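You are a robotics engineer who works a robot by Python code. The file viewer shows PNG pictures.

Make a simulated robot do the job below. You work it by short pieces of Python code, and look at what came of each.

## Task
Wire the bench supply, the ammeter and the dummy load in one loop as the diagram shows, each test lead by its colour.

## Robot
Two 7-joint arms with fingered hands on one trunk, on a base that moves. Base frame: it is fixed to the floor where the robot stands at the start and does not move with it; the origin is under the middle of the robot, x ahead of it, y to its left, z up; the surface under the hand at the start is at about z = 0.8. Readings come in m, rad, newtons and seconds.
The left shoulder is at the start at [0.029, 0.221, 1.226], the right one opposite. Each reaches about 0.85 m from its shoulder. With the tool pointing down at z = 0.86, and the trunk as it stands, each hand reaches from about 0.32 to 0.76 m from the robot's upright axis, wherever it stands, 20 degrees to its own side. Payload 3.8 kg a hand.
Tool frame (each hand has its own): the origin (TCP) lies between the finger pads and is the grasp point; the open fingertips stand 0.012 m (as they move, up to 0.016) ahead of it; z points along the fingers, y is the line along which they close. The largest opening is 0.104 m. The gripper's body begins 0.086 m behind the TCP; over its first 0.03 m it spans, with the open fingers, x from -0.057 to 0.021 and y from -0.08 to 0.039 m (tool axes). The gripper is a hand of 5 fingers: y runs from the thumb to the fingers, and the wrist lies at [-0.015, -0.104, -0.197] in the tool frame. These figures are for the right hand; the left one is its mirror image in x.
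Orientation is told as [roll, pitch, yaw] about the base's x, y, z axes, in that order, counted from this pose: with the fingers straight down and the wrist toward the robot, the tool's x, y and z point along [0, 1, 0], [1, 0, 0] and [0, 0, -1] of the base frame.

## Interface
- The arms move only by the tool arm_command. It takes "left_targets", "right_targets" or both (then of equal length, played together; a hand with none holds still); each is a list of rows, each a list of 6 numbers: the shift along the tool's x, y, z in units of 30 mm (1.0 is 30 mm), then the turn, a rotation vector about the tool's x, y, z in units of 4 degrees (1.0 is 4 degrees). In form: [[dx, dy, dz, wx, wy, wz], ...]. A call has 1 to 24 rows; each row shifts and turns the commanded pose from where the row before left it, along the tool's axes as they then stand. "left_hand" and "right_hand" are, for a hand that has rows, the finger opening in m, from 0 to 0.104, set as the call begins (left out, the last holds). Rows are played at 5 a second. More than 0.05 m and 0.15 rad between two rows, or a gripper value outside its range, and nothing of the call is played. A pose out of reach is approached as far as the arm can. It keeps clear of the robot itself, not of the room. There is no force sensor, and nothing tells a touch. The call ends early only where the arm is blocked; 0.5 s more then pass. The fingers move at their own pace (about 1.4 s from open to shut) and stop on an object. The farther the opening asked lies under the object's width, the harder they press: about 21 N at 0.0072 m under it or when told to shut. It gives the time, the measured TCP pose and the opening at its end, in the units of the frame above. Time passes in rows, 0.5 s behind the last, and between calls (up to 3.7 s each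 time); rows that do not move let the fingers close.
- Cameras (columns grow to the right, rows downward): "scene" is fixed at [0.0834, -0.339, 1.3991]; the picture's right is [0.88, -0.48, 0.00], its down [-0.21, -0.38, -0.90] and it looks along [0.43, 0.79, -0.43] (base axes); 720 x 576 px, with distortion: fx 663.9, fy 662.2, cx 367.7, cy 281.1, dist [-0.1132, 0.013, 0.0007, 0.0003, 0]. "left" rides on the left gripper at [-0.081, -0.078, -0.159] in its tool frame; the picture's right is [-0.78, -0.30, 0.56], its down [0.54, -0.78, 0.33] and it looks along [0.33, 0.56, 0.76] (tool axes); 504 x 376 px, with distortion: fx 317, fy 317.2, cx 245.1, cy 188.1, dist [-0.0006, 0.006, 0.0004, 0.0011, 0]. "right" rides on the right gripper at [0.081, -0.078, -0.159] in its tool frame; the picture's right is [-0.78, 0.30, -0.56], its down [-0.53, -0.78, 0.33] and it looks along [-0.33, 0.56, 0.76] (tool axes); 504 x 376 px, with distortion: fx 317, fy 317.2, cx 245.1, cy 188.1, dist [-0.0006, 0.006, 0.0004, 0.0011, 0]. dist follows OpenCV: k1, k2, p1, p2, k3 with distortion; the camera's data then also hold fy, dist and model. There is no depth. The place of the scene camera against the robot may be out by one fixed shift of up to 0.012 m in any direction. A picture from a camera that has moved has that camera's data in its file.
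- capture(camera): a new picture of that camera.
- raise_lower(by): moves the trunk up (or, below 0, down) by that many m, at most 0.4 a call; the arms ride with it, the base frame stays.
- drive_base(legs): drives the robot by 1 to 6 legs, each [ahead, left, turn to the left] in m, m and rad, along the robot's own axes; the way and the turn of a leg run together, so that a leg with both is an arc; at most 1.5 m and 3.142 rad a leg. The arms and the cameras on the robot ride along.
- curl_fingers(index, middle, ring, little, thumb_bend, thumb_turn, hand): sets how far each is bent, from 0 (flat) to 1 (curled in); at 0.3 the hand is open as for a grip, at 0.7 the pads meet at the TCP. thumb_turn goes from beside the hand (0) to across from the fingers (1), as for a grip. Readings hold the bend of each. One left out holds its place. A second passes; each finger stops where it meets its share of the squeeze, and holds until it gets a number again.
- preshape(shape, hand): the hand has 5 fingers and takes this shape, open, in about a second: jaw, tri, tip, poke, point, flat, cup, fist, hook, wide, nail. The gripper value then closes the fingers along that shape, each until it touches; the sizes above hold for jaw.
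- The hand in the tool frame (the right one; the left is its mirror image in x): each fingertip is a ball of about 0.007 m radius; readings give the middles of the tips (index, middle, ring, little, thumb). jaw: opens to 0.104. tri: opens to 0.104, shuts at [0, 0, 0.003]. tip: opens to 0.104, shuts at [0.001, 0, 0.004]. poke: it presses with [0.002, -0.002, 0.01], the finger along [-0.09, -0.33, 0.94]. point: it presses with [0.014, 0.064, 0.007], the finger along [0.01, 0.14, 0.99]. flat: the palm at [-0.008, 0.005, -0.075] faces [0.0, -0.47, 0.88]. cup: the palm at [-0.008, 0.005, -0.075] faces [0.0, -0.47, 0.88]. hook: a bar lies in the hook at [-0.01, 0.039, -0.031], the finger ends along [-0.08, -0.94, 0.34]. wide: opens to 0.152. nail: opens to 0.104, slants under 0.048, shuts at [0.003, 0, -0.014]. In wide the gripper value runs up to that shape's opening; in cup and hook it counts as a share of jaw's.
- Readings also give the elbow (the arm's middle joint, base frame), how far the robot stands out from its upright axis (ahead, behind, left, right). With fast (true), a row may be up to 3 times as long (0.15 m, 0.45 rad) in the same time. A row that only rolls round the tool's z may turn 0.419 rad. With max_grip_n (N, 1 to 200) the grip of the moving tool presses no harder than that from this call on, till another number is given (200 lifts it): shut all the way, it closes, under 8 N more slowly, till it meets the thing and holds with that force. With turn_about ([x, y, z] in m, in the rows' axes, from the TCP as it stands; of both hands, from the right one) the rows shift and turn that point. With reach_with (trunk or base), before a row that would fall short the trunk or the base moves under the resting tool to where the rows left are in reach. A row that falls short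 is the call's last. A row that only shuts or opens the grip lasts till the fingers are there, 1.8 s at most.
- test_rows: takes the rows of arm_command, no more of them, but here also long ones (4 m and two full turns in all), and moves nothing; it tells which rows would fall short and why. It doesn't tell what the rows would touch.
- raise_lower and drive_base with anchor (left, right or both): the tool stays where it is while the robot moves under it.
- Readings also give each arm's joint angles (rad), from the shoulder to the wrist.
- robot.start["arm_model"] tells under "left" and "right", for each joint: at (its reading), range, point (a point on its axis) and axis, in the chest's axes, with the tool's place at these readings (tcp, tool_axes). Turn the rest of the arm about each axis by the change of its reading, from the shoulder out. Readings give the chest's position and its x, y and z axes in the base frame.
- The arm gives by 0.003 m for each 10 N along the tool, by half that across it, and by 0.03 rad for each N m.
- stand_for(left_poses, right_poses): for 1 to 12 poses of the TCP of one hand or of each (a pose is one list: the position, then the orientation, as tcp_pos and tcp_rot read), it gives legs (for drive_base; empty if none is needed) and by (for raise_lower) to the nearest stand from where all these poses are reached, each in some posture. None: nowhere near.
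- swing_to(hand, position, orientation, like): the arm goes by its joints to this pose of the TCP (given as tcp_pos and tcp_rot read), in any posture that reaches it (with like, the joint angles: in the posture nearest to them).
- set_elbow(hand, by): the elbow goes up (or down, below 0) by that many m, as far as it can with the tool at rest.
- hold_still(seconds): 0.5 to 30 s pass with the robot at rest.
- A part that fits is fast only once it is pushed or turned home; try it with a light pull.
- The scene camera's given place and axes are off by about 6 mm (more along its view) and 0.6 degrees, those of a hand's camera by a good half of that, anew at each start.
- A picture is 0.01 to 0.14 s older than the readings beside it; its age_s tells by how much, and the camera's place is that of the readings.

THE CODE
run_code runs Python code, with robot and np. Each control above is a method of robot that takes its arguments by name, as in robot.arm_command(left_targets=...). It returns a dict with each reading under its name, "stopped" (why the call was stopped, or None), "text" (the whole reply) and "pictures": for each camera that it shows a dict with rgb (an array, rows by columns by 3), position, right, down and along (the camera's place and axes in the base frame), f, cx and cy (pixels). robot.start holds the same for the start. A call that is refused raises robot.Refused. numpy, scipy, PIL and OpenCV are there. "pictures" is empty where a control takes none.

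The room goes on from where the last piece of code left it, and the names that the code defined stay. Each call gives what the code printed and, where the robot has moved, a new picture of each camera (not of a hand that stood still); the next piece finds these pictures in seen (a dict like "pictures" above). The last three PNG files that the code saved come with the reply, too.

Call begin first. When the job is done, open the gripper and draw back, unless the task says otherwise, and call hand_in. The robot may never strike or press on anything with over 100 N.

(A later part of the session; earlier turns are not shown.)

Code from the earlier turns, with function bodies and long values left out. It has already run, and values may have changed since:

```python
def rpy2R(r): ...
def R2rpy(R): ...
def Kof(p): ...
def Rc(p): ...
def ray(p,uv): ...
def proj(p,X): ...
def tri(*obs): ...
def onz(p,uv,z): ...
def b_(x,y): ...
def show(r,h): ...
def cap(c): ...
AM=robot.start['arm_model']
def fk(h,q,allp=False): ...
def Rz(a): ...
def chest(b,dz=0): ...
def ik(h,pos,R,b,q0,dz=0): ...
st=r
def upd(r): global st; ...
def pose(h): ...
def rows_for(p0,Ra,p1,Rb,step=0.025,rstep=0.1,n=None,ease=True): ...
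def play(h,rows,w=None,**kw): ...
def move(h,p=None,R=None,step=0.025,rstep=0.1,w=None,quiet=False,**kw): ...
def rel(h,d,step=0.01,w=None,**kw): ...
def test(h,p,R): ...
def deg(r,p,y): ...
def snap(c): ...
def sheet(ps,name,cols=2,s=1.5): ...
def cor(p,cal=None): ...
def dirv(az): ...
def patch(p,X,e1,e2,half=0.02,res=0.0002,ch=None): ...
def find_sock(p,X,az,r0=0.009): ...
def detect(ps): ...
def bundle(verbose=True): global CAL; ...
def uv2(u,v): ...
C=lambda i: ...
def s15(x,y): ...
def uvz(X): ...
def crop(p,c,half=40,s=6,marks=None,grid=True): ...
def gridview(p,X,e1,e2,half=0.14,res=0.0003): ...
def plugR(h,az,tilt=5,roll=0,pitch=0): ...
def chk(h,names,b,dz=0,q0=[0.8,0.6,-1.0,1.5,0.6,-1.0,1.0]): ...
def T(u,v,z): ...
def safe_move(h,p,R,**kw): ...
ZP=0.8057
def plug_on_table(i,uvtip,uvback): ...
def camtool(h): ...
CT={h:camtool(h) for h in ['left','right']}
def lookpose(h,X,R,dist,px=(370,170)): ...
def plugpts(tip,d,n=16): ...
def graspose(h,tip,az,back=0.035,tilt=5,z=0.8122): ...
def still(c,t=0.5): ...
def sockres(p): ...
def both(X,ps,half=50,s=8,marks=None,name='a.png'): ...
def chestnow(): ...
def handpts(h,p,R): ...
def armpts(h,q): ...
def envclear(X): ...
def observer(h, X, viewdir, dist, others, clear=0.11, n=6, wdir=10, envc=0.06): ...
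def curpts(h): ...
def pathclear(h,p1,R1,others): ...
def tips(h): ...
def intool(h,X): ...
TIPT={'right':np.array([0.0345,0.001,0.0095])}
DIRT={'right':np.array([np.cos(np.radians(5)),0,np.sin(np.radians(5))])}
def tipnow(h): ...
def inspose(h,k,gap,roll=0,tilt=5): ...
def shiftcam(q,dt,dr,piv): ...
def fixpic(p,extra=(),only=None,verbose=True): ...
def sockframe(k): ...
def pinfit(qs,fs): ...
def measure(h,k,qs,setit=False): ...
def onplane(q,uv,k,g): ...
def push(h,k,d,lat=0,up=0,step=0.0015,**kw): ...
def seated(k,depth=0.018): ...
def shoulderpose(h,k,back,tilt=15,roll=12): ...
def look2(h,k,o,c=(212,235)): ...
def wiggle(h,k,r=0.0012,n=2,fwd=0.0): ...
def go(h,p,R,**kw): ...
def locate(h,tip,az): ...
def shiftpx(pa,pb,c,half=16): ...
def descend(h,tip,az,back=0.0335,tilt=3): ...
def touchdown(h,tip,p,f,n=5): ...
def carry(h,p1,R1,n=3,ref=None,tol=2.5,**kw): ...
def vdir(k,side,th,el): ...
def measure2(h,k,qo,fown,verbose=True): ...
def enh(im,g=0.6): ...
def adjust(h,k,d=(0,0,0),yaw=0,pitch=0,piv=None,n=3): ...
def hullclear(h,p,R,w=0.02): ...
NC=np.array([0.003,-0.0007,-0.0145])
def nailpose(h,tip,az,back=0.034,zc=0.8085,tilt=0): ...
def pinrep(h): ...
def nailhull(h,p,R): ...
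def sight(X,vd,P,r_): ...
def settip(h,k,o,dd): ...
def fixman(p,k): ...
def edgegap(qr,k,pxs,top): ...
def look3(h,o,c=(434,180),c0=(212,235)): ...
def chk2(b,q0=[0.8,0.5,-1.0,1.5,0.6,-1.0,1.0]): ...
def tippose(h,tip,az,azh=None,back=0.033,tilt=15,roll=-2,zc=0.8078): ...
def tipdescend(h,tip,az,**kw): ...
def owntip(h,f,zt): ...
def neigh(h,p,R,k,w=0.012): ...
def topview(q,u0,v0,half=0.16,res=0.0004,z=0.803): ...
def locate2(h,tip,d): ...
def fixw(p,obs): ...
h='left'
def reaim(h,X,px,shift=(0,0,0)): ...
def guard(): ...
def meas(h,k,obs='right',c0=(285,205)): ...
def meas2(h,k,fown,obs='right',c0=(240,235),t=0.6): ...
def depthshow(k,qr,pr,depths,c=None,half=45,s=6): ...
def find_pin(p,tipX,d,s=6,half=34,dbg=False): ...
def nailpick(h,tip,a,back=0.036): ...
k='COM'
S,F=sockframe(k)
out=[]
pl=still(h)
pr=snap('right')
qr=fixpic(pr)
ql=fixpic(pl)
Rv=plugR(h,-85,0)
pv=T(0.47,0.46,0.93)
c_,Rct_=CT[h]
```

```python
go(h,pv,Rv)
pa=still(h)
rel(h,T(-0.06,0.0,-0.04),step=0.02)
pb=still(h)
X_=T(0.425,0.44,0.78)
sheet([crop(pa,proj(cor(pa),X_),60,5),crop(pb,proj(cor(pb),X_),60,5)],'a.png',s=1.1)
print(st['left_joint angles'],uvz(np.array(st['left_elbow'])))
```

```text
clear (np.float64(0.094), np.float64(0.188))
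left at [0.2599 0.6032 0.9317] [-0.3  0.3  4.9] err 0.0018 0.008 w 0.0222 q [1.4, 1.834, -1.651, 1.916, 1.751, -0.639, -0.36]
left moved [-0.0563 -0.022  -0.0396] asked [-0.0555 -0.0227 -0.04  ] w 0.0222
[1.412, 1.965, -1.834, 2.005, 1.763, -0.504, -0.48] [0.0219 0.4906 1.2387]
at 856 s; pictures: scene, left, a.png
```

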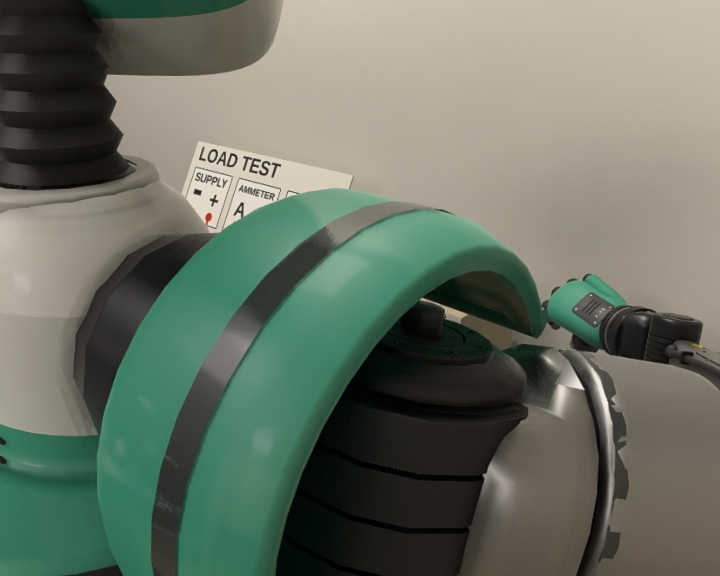

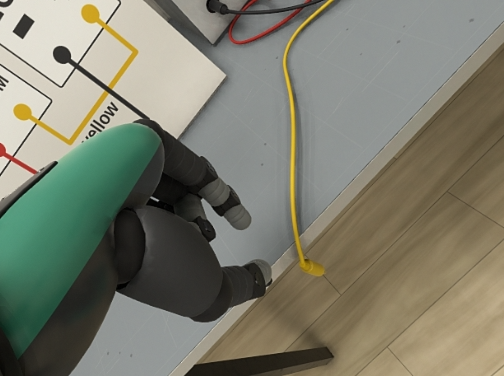

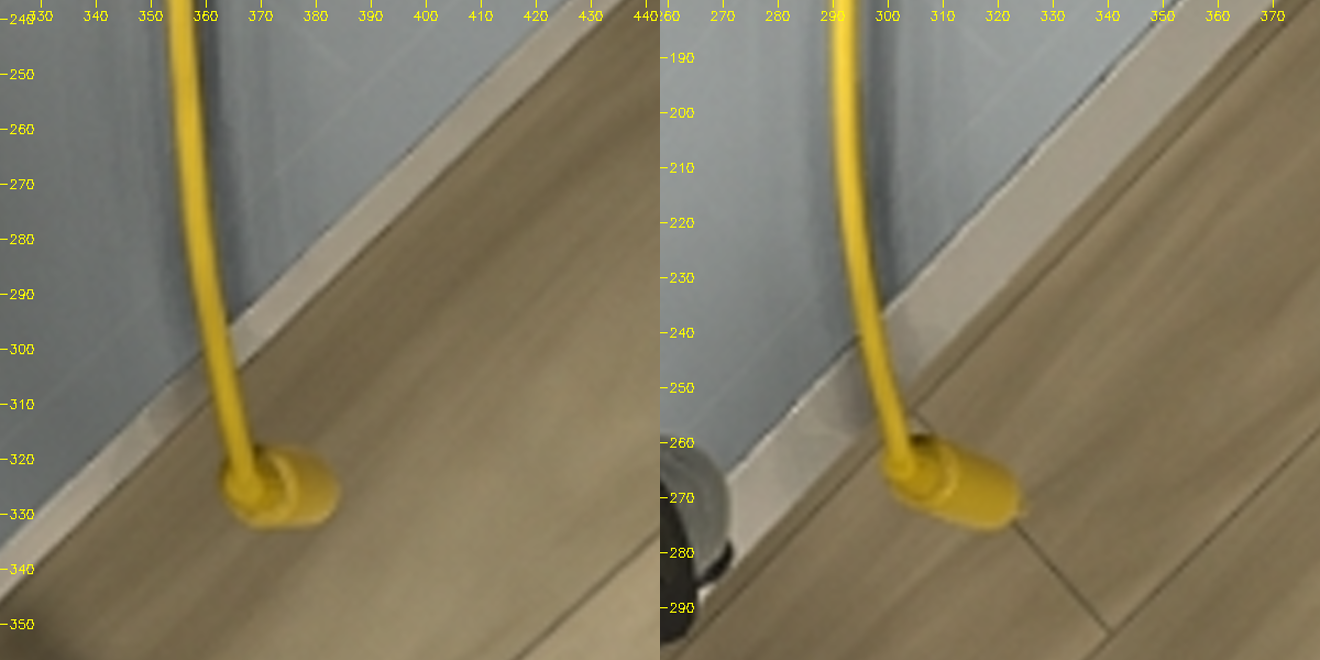

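```python
qa,qb=cor(pa),cor(pb)
for nm,ua,ub in [('rear',(371,324),(306.5,264.5)),('front',(378,325.5),(318,270)),('relief',(367,325.5),(302,264))]:
    X_,e_=tri((qa,ua),(qb,ub));print(nm,uvz(X_).round(4),e_.round(4))
print(np.array(AM['left']['range']).round(2))
b=st['robot x, y, heading']
for pos in [(0.46,0.43,0.80),(0.50,0.35,0.80),(0.50,0.30,0.92)]:
    out=[]
    q0=np.array([0.06,1.04,-0.26,1.7,1.05,-0.76,-0.09])
    for az in range(-90,-230,-15):
        q0,e_,m_,P_=ik('left',T(*pos),plugR('left',az,0),b,q0);out.append((az,round(e_,4),round(m_,2)))
    print(pos,[(a_,float(e_),float(m_)) for a_,e_,m_ in out],q0.round(2))
    out=[]
    q0=np.array([0.06,1.04,-0.26,1.7,1.05,-0.76,-0.09])
    for az in range(-75,90,15):
        q0,e_,m_,P_=ik('left',T(*pos),plugR('left',az,0),b,q0);out.append((az,round(e_,4),round(m_,2)))
    print(pos,[(a_,float(e_),float(m_)) for a_,e_,m_ in out],q0.round(2))
```

```text
rear [0.4152 0.4621 0.7854] [0. 0.]
front [0.4147 0.4632 0.758 ] [0.0002 0.0002]
relief [0.4152 0.4636 0.7928] [0.0005 0.0005]
[[-1.15  2.97]
 [-0.4   2.57]
 [-2.57  2.57]
 [ 0.03  2.51]
 [-2.86  2.86]
 [-2.01  2.01]
 [-3.    3.  ]]
(0.46, 0.43, 0.8) [(-90, 0.0, 0.73), (-105, 0.0, 0.54), (-120, 0.0, 0.86), (-135, 0.0, 0.78), (-150, 0.0, 0.67), (-165, 0.0, 0.57), (-180, 0.0, 0.48), (-195, 0.0, 0.4), (-210, 0.0, 0.34), (-225, 0.0, 0.28)] [ 1.14  1.03 -1.53  1.1   1.8  -1.7  -2.72]
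(0.46, 0.43, 0.8) [(-75, 0.0, 0.64), (-60, 0.0, 0.56), (-45, 0.0, 0.51), (-30, 0.0, 0.49), (-15, 0.0, 0.5), (0, 0.0, 0.54), (15, 0.0, 0.46), (30, 0.0, 0.36), (45, 0.0, 0.3), (60, 0.0, 0.21), (75, 0.0, 0.04)] [ 1.18  1.07 -1.62  1.47  1.26 -1.73  2.96]
(0.5, 0.35, 0.8) [(-90, 0.0, 0.66), (-105, 0.0, 0.76), (-120, 0.0, 0.87), (-135, 0.0, 0.89), (-150, 0.0, 0.76), (-165, 0.0, 0.65), (-180, 0.0, 0.54), (-195, 0.0, 0.44), (-210, 0.0, 0.37), (-225, 0.0, 0.32)] [ 1.19  0.86 -1.56  1.07  1.83 -1.69 -2.58]
(0.5, 0.35, 0.8) [(-75, 0.0, 0.58), (-60, 0.0, 0.52), (-45, 0.0, 0.5), (-30, 0.0, 0.5), (-15, 0.0, 0.54), (0, 0.0, 0.43), (15, 0.0, 0.33), (30, 0.0, 0.27), (45, 0.0, 0.25), (60, 0.0, 0.08), (75, 0.0001, 0.01)] [ 0.91  0.81 -1.16  1.37  1.03 -1.97  2.99]
(0.5, 0.3, 0.92) [(-90, 0.0, 0.35), (-105, 0.0, 0.44), (-120, 0.0, 0.55), (-135, 0.0, 0.66), (-150, 0.0, 0.75), (-165, 0.0, 0.63), (-180, 0.0, 0.5), (-195, 0.0, 0.39), (-210, 0.0, 0.3), (-225, 0.0, 0.23)] [ 1.49  0.96 -1.68  1.4   2.   -1.77 -2.31]
(0.5, 0.3, 0.92) [(-75, 0.0, 0.28), (-60, 0.0, 0.23), (-45, 0.0, 0.22), (-30, 0.0, 0.24), (-15, 0.0, 0.29), (0, 0.0, 0.25), (15, 0.0, 0.19), (30, 0.0, 0.18), (45, 0.0, 0.1), (60, 0.0076, 0.01), (75, 0.0325, 0.01)] [ 1.48  0.84 -1.67  1.44  1.5  -2.    2.99]
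at 856 s; pictures: none, as the robot has not moved
```

```python
def ymask(p):
    im=p['rgb'].astype(float);R_,G_,B_=im[...,0],im[...,1],im[...,2]
    return np.clip(((R_+G_)/2-B_-25)/60,0,1)*(G_>0.62*R_)*((G_-B_)>0.4*G_)
def cl(p,y0,y1,x0,x1):
    m=ymask(p);out=[]
    for y in range(y0,y1):
        w=m[y,x0:x1]
        if w.sum()>1.5: out.append(((w*np.arange(x0,x1)).sum()/w.sum(),y))
    return np.array(out)
ca=cl(pa,150,316,335,385);cb=cl(pb,70,257,275,312)
cabl=[]
for ub in cb[::12]:
    best=None
    for ua in ca:
        X_,e_=tri((qa,ua),(qb,ub))
        if 0.78<X_[2]<0.84 and (best is None or e_.max()<best[1]): best=(X_,e_.max())
    if best is not None: cabl.append(best[0]);print(ub.round(1),uvz(best[0]).round(4),round(best[1],5))
```

```text
[290.5  94. ] [0.5182 0.363  0.8313] 0.00241
[291.9 106. ] [0.5282 0.3643 0.8085] 0.0001
[292.8 118. ] [0.5141 0.3736 0.8117] 4e-05
[293. 130.] [0.5042 0.3822 0.8117] 0.00013
[292.9 142. ] [0.4929 0.3911 0.814 ] 8e-05
[292.8 154. ] [0.4842 0.3993 0.8135] 5e-05
[292.1 166. ] [0.4755 0.4076 0.8142] 9e-05
[292. 178.] [0.4675 0.4154 0.8133] 7e-05
[292. 190.] [0.4594 0.4229 0.8129] 0.00012
[292.4 202. ] [0.4517 0.4301 0.8117] 8e-05
[293.2 214. ] [0.4445 0.4371 0.8094] 8e-05
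[294.5 226. ] [0.4383 0.4439 0.8048] 2e-05
[296.6 238. ] [0.4318 0.4503 0.7998] 0.00011
[299.4 250. ] [0.4253 0.4567 0.7935] 8e-05
at 856 s; pictures: none, as the robot has not moved
```

```python
upd(robot.preshape(shape='nail',hand=h));play(h,[[0]*6]*6,0.022)
fingerhull=lambda h,p,R,w=0:nailhull(h,p,R)
cpt=T(0.453,0.429,0.8125);azc=158.7-360
Rcb=plugR(h,azc,0);pcb=cpt-Rcb@(NC*[-1,1,1]);print(NC,uvz(pcb))
hov=pcb+[0,0,0.08]
print(test(h,hov,Rcb)[:300],pathclear(h,hov,Rcb,curpts('right')))
q0,e_,m_,P_=ik('left',pcb,Rcb,b,np.array(st['left_joint angles']));print(q0.round(2),m_,[uvz(x).round(2) for x in P_[[3,5]]],min(envclear(x) for x in armpts('left',q0)[2][1:]))
```

```text
[ 0.003  -0.0007 -0.0145] [0.4544 0.4261 0.798 ]
every row is in reach
left fingertips at the last pose, as now bent (base frame): [[0.25, 0.551, 0.892], [0.268, 0.567, 0.925], [0.284, 0.564, 0.933], [0.295, 0.561, 0.94], [0.263, 0.586, 0.893]] (np.float64(0.073), np.float64(0.514))
[ 0.96  1.1  -1.3   1.11  1.9  -1.62 -2.42] 0.387208871899942 [array([0.24, 0.46, 1.13]), array([0.54, 0.49, 1.  ])] 0.03865655103316734
at 860 s; pictures: scene
```

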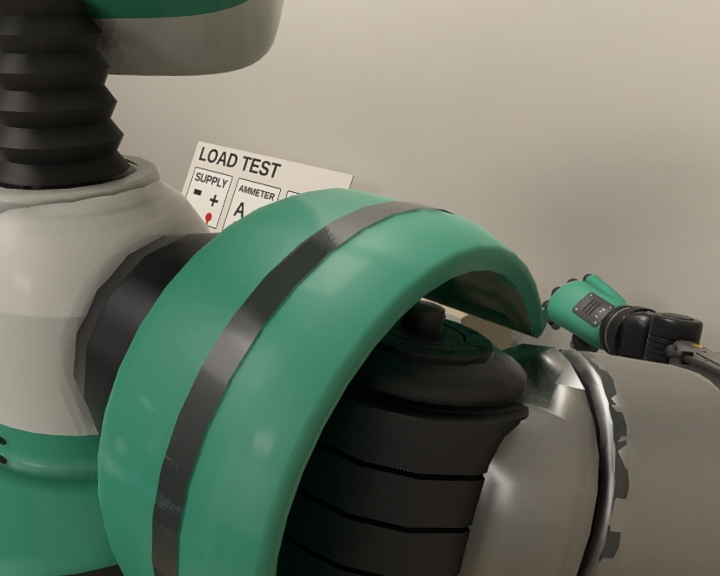

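```python
go(h,hov,Rcb)
print(uvz(np.array(st['left_elbow'])))
move(h,pcb+[0,0,0.02],Rcb,step=0.012)
pl=still(h);ql=cor(pl)
mk=[proj(ql,x) for x in cabl[2:]]+[proj(ql,cpt)]
sheet([crop(pl,(262,228),70,5,marks=mk)],'a.png',cols=1,s=1)
print(intool(h,cpt),tips(h)[[0,4]].round(4))
```

```text
clear (np.float64(0.073), np.float64(0.514))
left at [0.2589 0.5665 0.8792] [  -0.3    0.1 -111.2] err 0.0012 0.007 w 0.0224 q [1.553, 1.21, -1.923, 1.279, 2.14, -1.606, -2.374]
[0.2373 0.4718 1.2083]
left at [0.2582 0.5671 0.8163] [   0.    -0.2 -111.1] err 0.0019 0.005 w 0.0224 q [1.466, 1.115, -2.004, 1.159, 2.21, -1.491, -2.478]
[-0.002  -0.0006  0.0042] [[0.2499 0.5512 0.8307]
 [0.2618 0.5855 0.8314]]
at 867 s; pictures: scene, left, a.png
```

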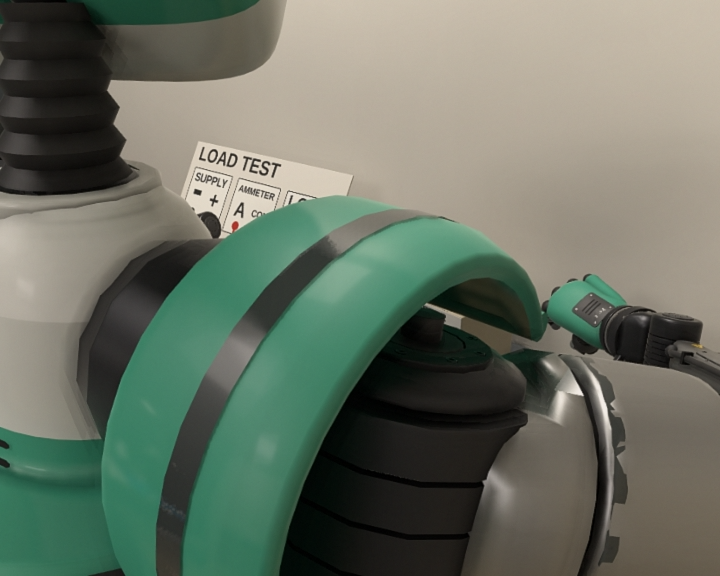

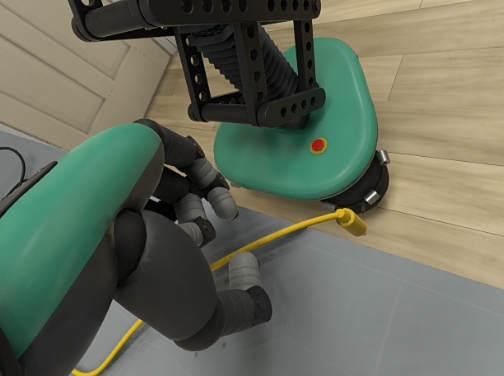

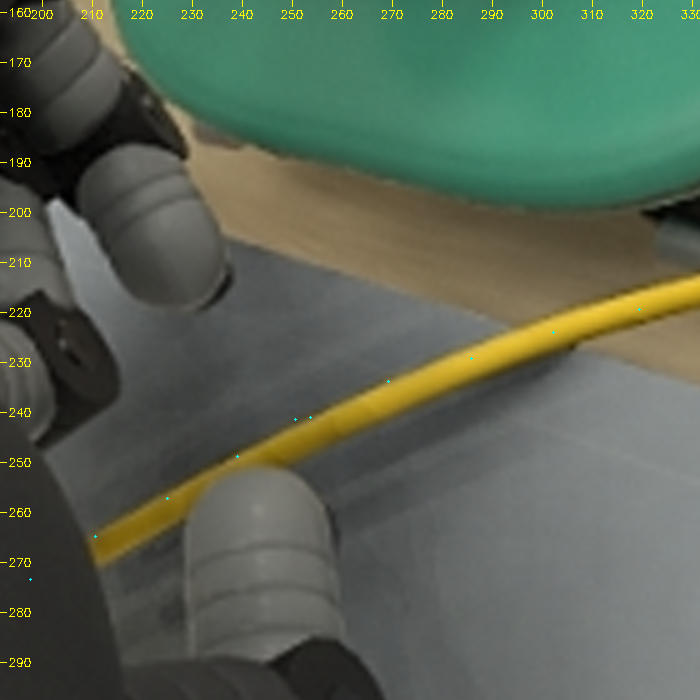

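```python
p_,R_=pose(h)
rel(h,np.array([0,0,0.7960-p_[2]])+R_@np.array([0,-0.0005,0]),step=0.004)
p1=still(h)
play(h,[[0]*6]*8,0.0,max_grip_n=8)
p2=snap(h);print('w',st['left_width'],st['left_fingertips'][0],st['left_fingertips'][4])
rel(h,np.array([0,0,0.03]),step=0.005)
p3=still(h,1.0);print('w',st['left_width'])
sheet([crop(x,(275,228),80,3) for x in (p1,p2,p3)],'a.png',cols=3,s=1)
```

```text
left moved [ 0.0006  0.     -0.0211] asked [ 0.0002  0.0005 -0.0207] w 0.0224
w 0.0 [-0.0046, 0.0036, -0.0129] [-0.0034, -0.0103, -0.0152]
left moved [0.0001 0.001  0.0308] asked [0.   0.   0.03] w 0.0
w 0.0
at 875 s; pictures: scene, left, a.png
```

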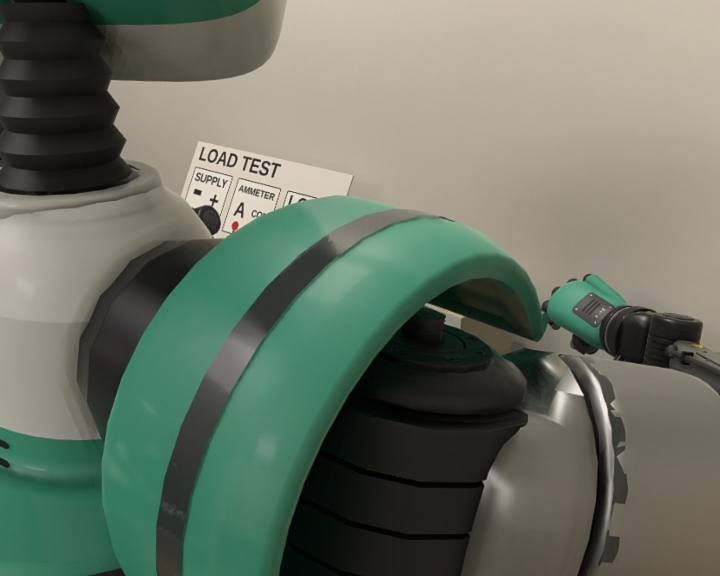

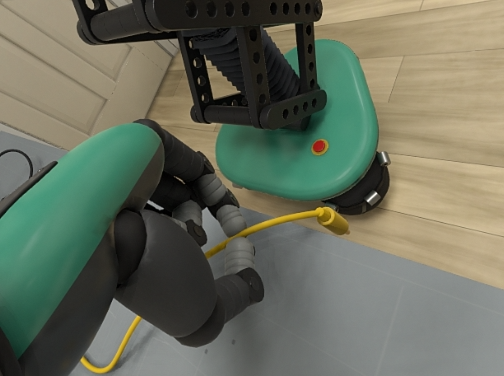

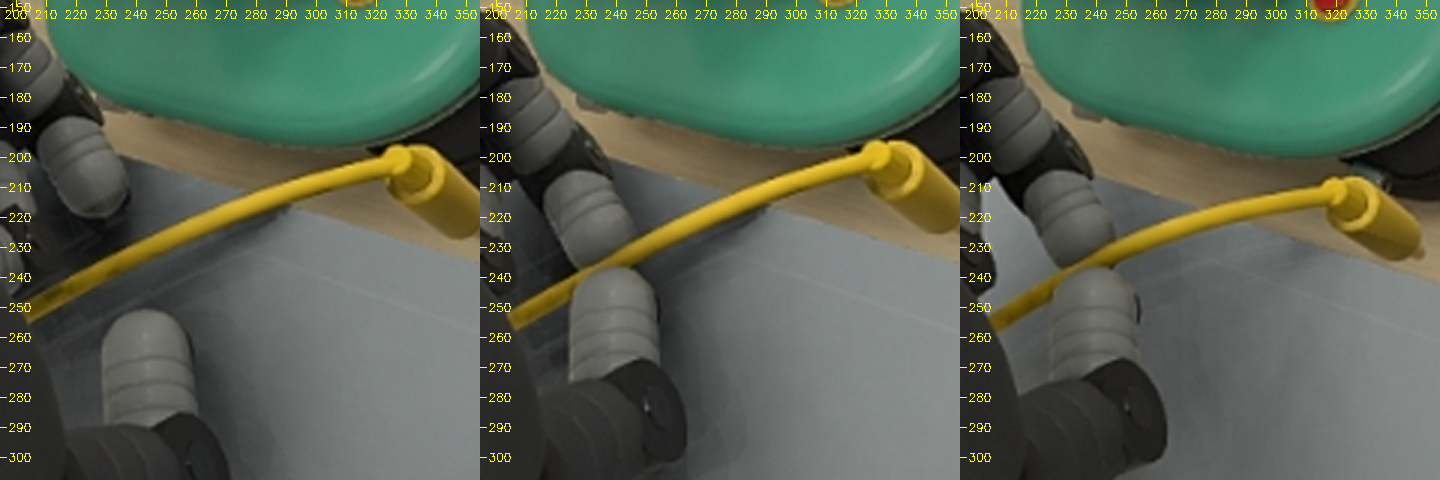

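```python
rel(h,np.array([0,0,0.06]),step=0.006)
p1=still(h,0.5)
rel(h,T(0.06,-0.07,0),step=0.008)
p2=still(h,1.0);print('w',st['left_width'],uvz(pose(h)[0]))
pr=snap('right')
sheet([crop(x,(300,228),80,3) for x in (p1,p2)],'a.png',cols=2,s=1.2)
```

```text
left moved [0.0004 0.0002 0.0599] asked [0.   0.   0.06] w 0.0
left moved [ 0.0812 -0.0431  0.0005] asked [ 0.082 -0.042  0.   ] w 0.0
w 0.0 [0.5141 0.3569 0.8872]
at 882 s; pictures: scene, left, a.png
```

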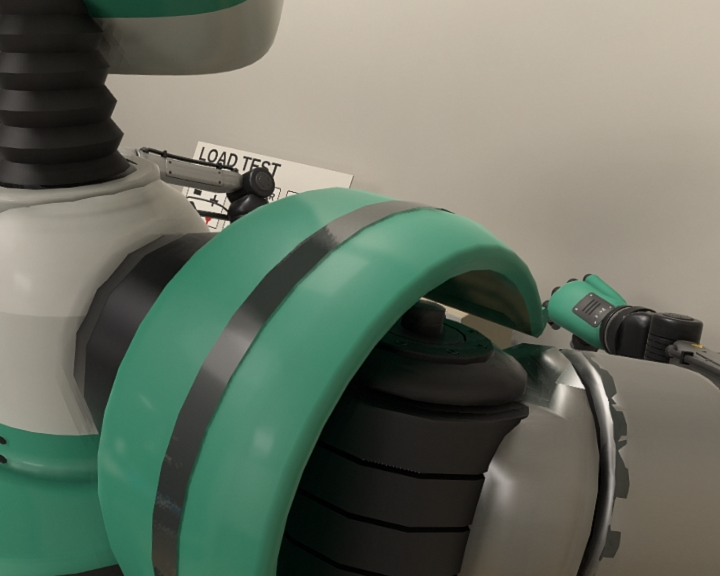

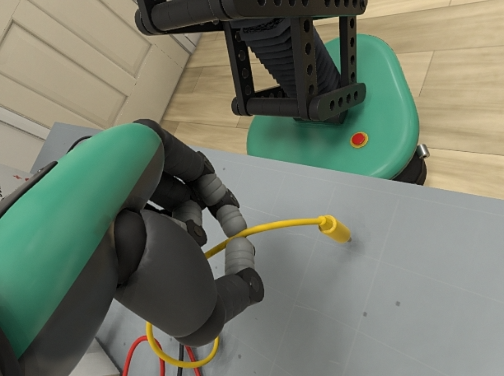

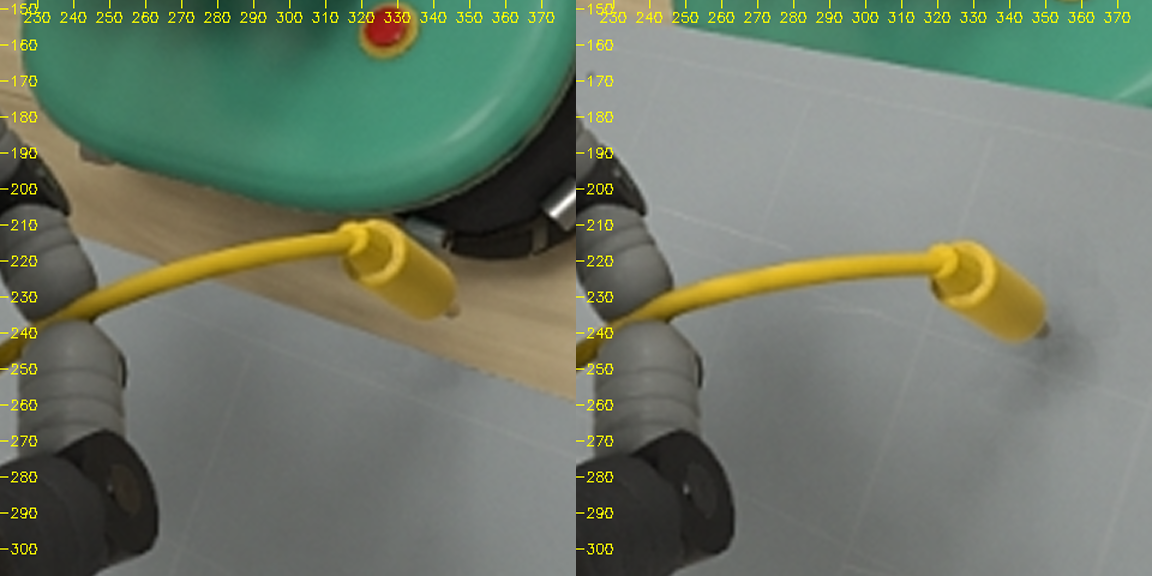

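```python
R1=plugR(h,-145,0);p1_=T(0.52,0.33,0.892)
print(test(h,p1_,R1)[:22])
safe_move(h,p1_,R1,step=0.008,rstep=0.06)
pa=still(h,0.5)
R1=plugR(h,-97,0);p1_=T(0.52,0.31,0.892)
safe_move(h,p1_,R1,step=0.008,rstep=0.06)
pb=still(h,1.0);pr=snap('right')
sheet([pa,pb,pr],'a.png',cols=2,s=1.3)
```

```text
every row is in reach

left at [0.3537 0.5034 0.8921] [  0.   -0.1 -55.6] err 0.0025 0.010 w 0.0 q [1.578, 1.309, -1.892, 1.573, 2.251, -0.984, -1.429]
left at [0.3643 0.4837 0.8925] [-0.1 -0.1 -7. ] err 0.0009 0.002 w 0.0 q [1.59, 1.484, -1.936, 1.981, 1.377, -0.553, 0.028]
at 891 s; pictures: scene, left, a.png
```

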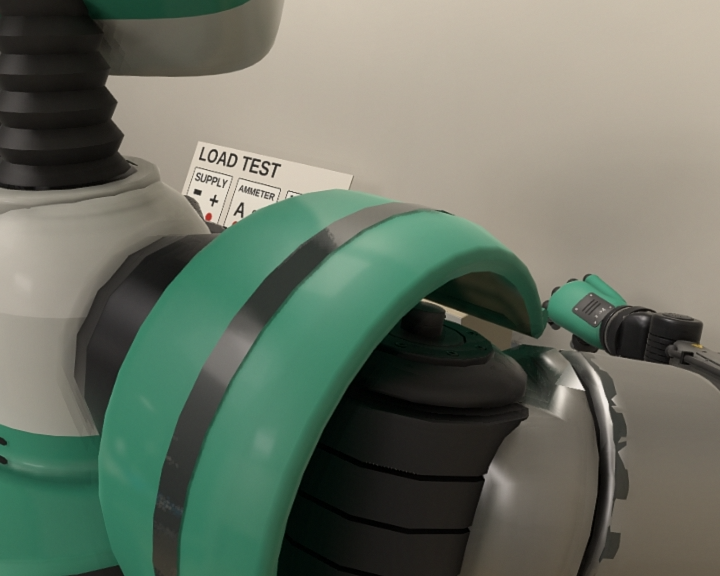

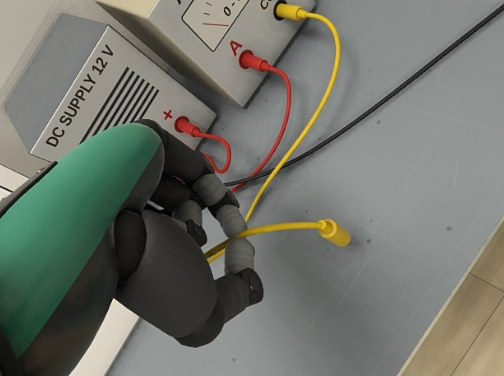

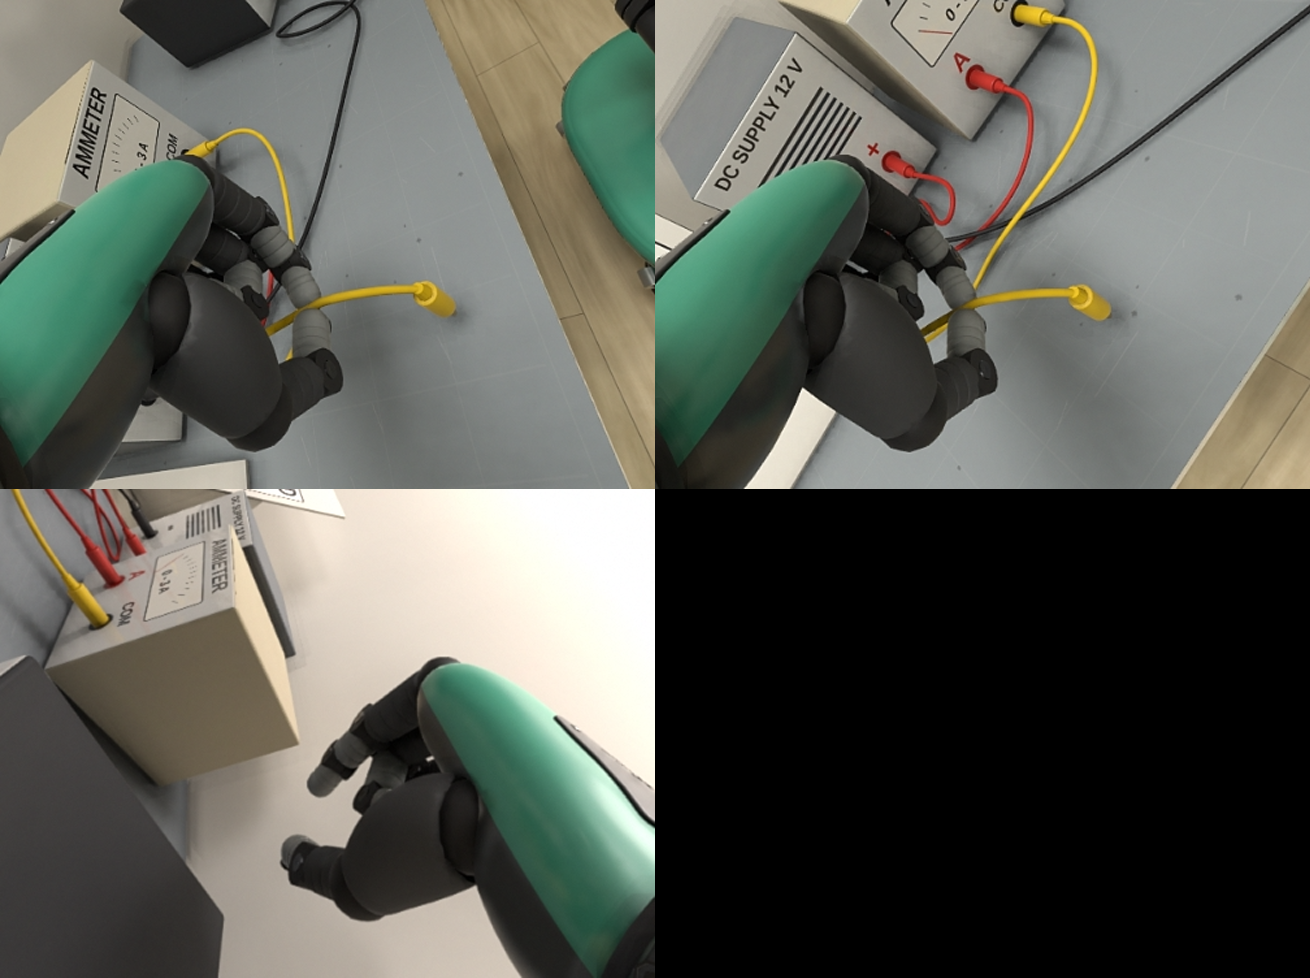

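```python
R1=plugR(h,-80,0)
safe_move(h,T(0.512,0.258,0.885),R1,step=0.008,rstep=0.06)
pa=still(h,0.5)
bk=-dirv(-88);p_=pose(h)[0].copy()
ims=[crop(pa,(310,228),80,3)]
for db,z_ in [(0.004,0.866),(0.03,0.852),(0.05,0.832),(0.062,0.812),(0.068,0.799)]:
    tg=p_+bk*db;tg[2]=z_
    move(h,tg,R1,step=0.005,quiet=True)
    ims.append(crop(snap(h),(310,228),80,3))
sheet(ims,'a.png',cols=3,s=1)
```

```text
left at [0.3777 0.433  0.8859] [ 0.1 -0.2  9.6] err 0.0021 0.009 w 0.0 q [1.51, 1.398, -1.904, 2.159, 0.749, -0.723, 0.913]
at 902 s; pictures: scene, left, a.png
```

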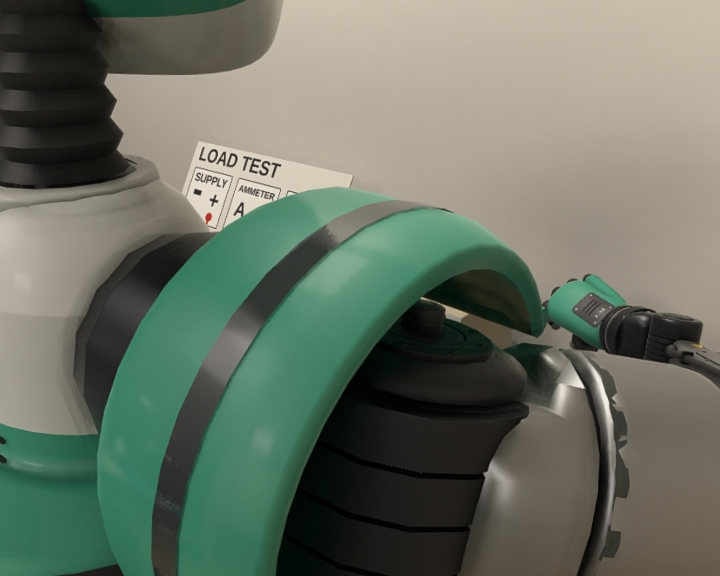

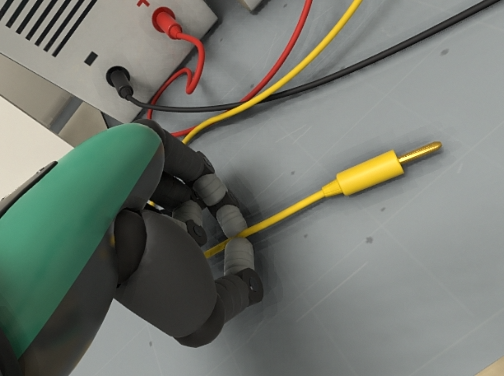

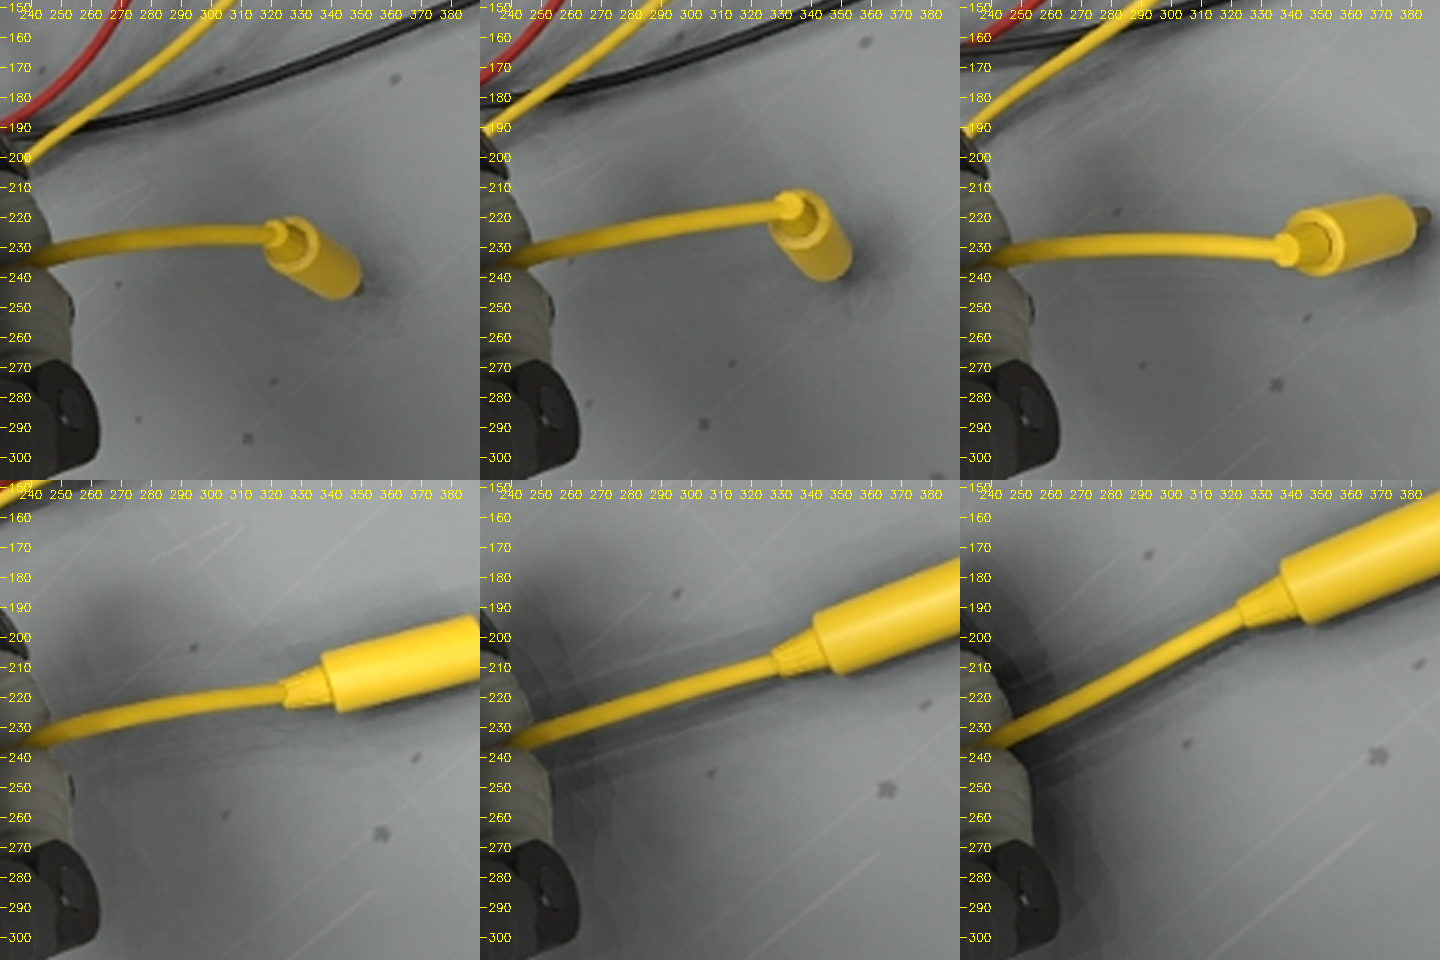

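```python
rel(h,np.array([0,0,-0.003]),step=0.003)
play(h,[[0]*6]*5,0.022)
pa=still(h,0.5)
rel(h,np.array([0,0,0.02]),step=0.004)
pb=still(h,0.5)
rel(h,np.array([0,0,0.04]),step=0.008)
pc=still(h,1.0);qc=cor(pc)
sheet([pa,pb,pc,topview(qc,0.53,0.27,half=0.15,res=0.0008)],'a.png',cols=2,s=1.3)
```

```text
left moved [-0.0023 -0.0013 -0.0026] asked [ 0.     0.    -0.003] w 0.0
left moved [0.0005 0.0002 0.0188] asked [0.   0.   0.02] w 0.0224
left moved [-0.0004 -0.0009  0.0405] asked [0.   0.   0.04] w 0.0224
at 911 s; pictures: scene, left, a.png
```

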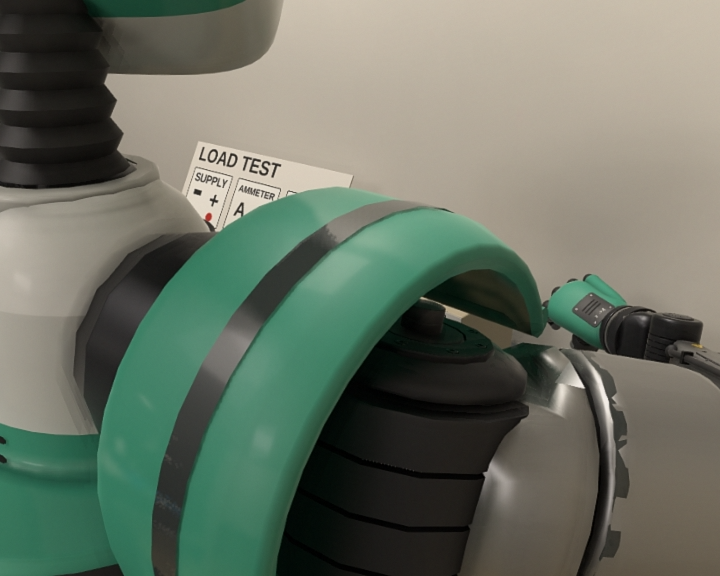

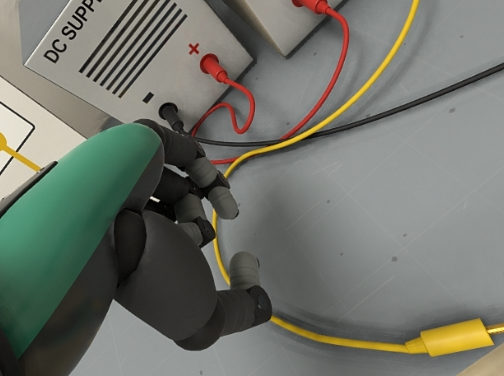

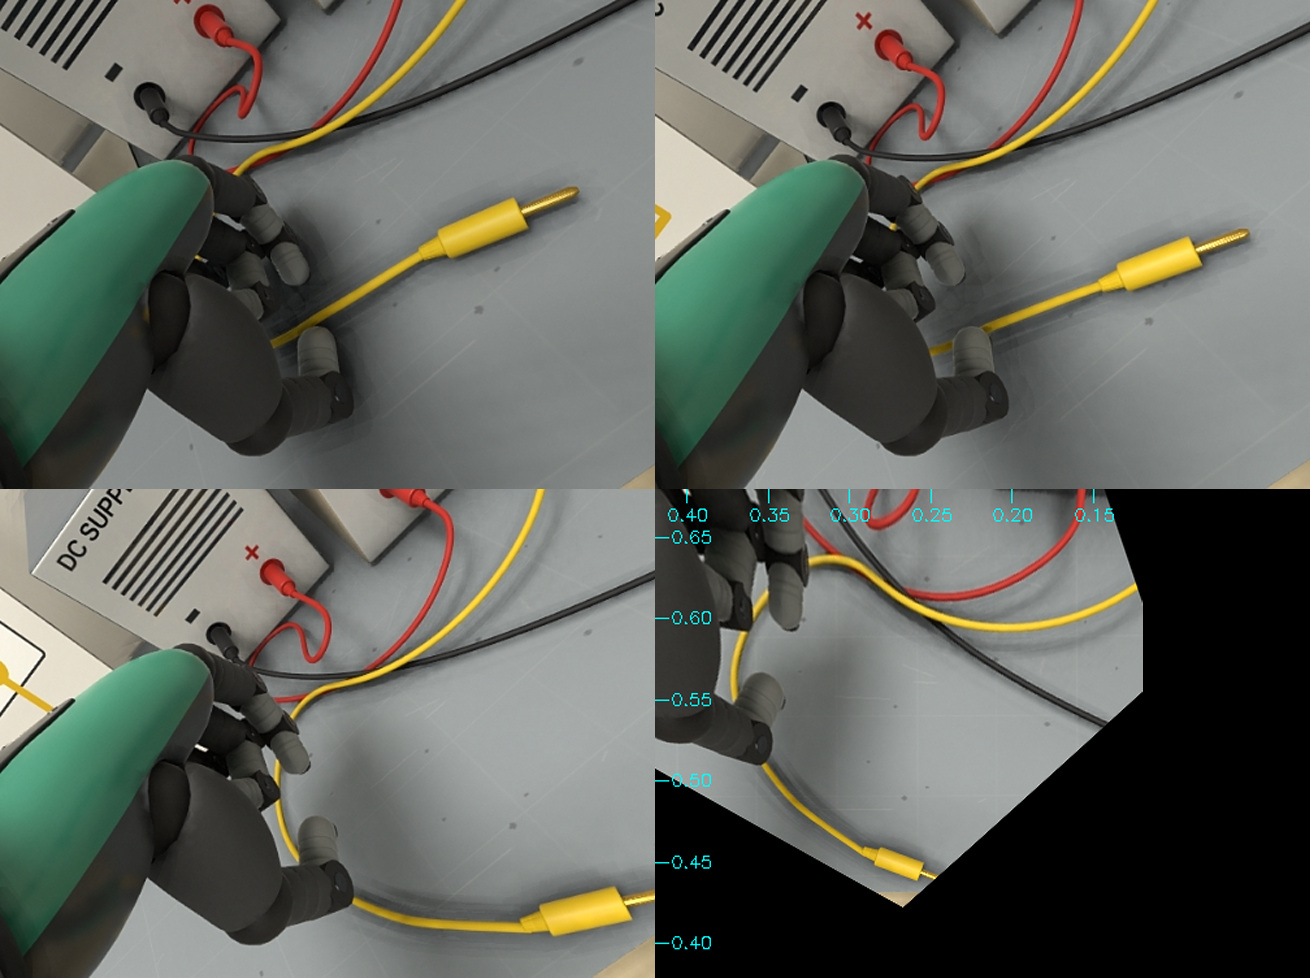

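```python
pa=snap(h)
R1=plugR(h,-97,0)
move(h,T(0.462,0.275,0.85),R1,step=0.025)
pb=snap(h)
pc=still(h,1.0);qc=cor(pc)
sheet([pa,pb,pc,topview(qc,0.47,0.25,half=0.10,res=0.00054)],'a.png',cols=2,s=1.3)
```

```text
left at [0.3239 0.4298 0.8482] [ 0.5 -0.2 -6.9] err 0.0020 0.010 w 0.0224 q [1.443, 1.532, -1.976, 2.157, 0.911, -0.466, 0.421]
at 916 s; pictures: scene, left, a.png
```

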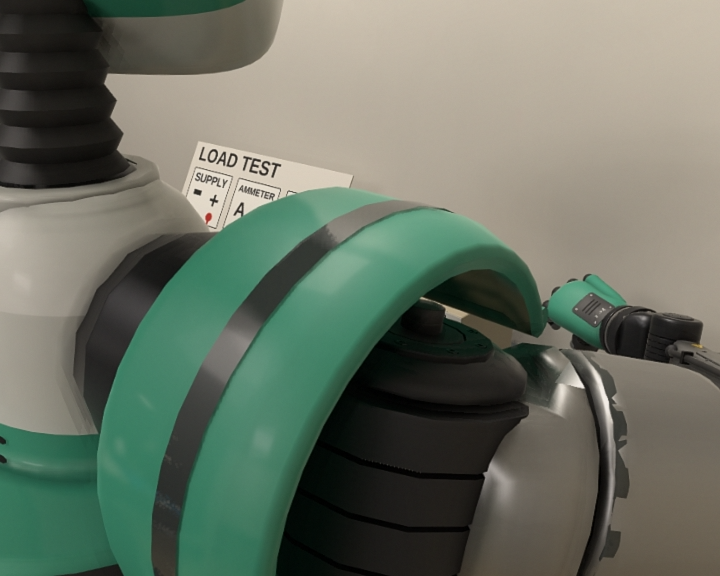

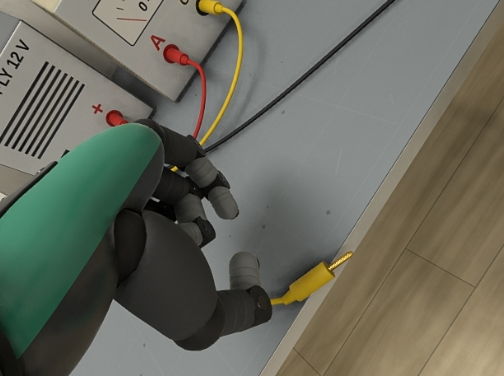

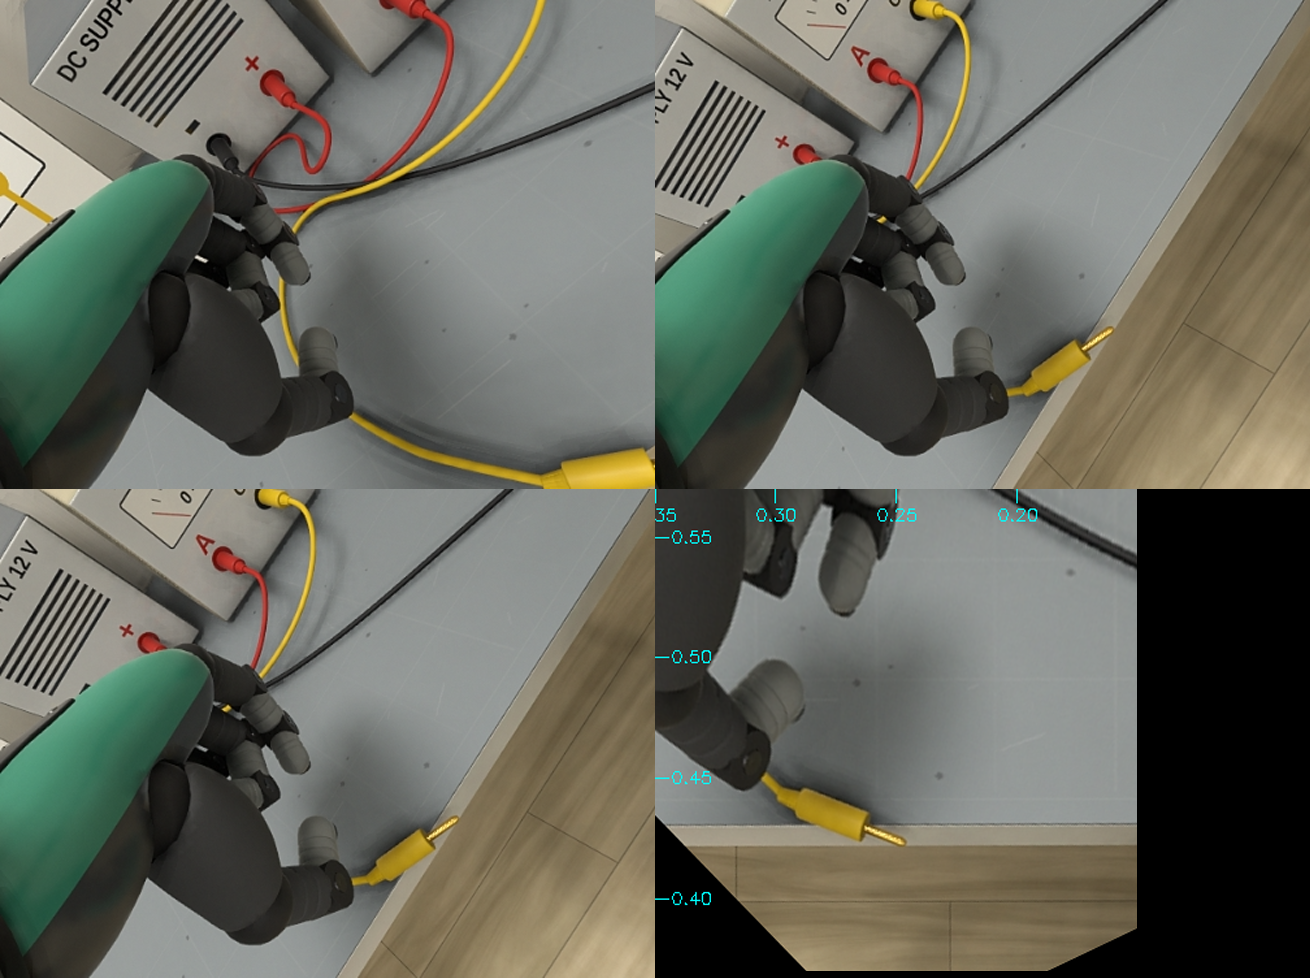

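```python
tip=T(0.423,0.246,ZP)
tip,a,p,f=locate(h,tip,-88);print(uvz(tip))
back=0.0355
gp,gR=nailpose(h,tip,a,back);move(h,gp+[0,0,0.03],gR,step=0.015)
tip,a,p,f=locate(h,tip,a)
gp,gR=nailpose(h,tip,a,back);move(h,gp+[0,0,0.014],gR,step=0.008)
tip,a,p,f=locate(h,tip,a)
pn,Rn=pose(h);tl=intool(h,tip)
d=Rn@np.array([tl[0]+back+0.003,tl[1]+0.001,0]);d[2]=0.7942-pn[2]
rel(h,d,step=0.003)
tip,a,p1,f=locate(h,tip,a);tl=intool(h,tip);print(pose(h)[0],tips(h)[[0,4]].round(4))
ims=[crop(p1,(262,228),45,5)]
if abs(tl[1]+0.001)<0.003 and abs(tl[0]+0.0385)<0.004:
    play(h,[[0]*6]*8,0.0,max_grip_n=5)
    p2=snap(h);print('w',st[h+'_width'],st[h+'_fingertips'][0],st[h+'_fingertips'][4]);ims.append(crop(p2,(262,228),45,5))
    TIPT[h]=np.array([tl[0],tl[1],-0.0125]);DIRT[h]=np.array([-1.,0,0])
    if 0.005<st[h+'_width']<0.012:
        rel(h,np.array([0,0,0.006]),step=0.003)
        rel(h,T(0.05,0,0.012),step=0.008)
        p3,f3=pinrep(h)
        upd(robot.hold_still(seconds=2))
        p4,f4=pinrep(h);ims.append(crop(p4,(262,228),45,5))
sheet(ims,'a.png',cols=3,s=1)
```

```text
tip [0.2966 0.3868 0.8057] az -91.5 pin len 0.0179 px [352.9 252.1] tool [-0.0462 -0.0221  0.0424]
[0.4209 0.2454 0.8057]
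left at [0.2982 0.4253 0.8267] [ 0.   0.1 -1.7] err 0.0027 0.004 w 0.0224 q [1.37, 1.566, -2.012, 2.194, 0.623, -0.443, 0.716]
tip [0.2968 0.3858 0.8057] az -89.3 pin len 0.0179 px [312.1 217.7] tool [-0.0396 -0.0003  0.021 ]
left at [0.297  0.4244 0.8077] [-0.2 -0.2  0.7] err 0.0003 0.006 w 0.0224 q [1.325, 1.524, -2.03, 2.162, 0.436, -0.431, 0.929]
tip [0.2958 0.3872 0.8057] az -89.3 pin len 0.0180 px [296.8 211.8] tool [-0.0367 -0.002   0.0021]
left moved [-0.0017  0.0014 -0.0135] asked [-0.001   0.0018 -0.0135] w 0.0224
tip [0.2969 0.3865 0.8057] az -89.1 pin len 0.0180 px [287.2 200.8] tool [-0.039   0.0007 -0.0118]
[0.2958 0.4254 0.7938] [[0.3152 0.4227 0.8075]
 [0.2769 0.4229 0.8088]]
w 0.0063 [-0.0028, 0.0095, -0.0128] [-0.0029, -0.0133, -0.0151]
left moved [0.0014 0.     0.006 ] asked [0.    0.    0.006] w 0.0063
left moved [0.0452 0.0193 0.0128] asked [0.0463 0.019  0.012 ] w 0.0063
t 926.6 w 0.0063 (array([292.39, 209.44]), array([263.51, 224.5 ]), np.float64(152.5))
t 928.6 w 0.0063 (array([292.37, 209.42]), array([263.52, 224.51]), np.float64(152.4))
at 929 s; pictures: scene, left, a.png
```

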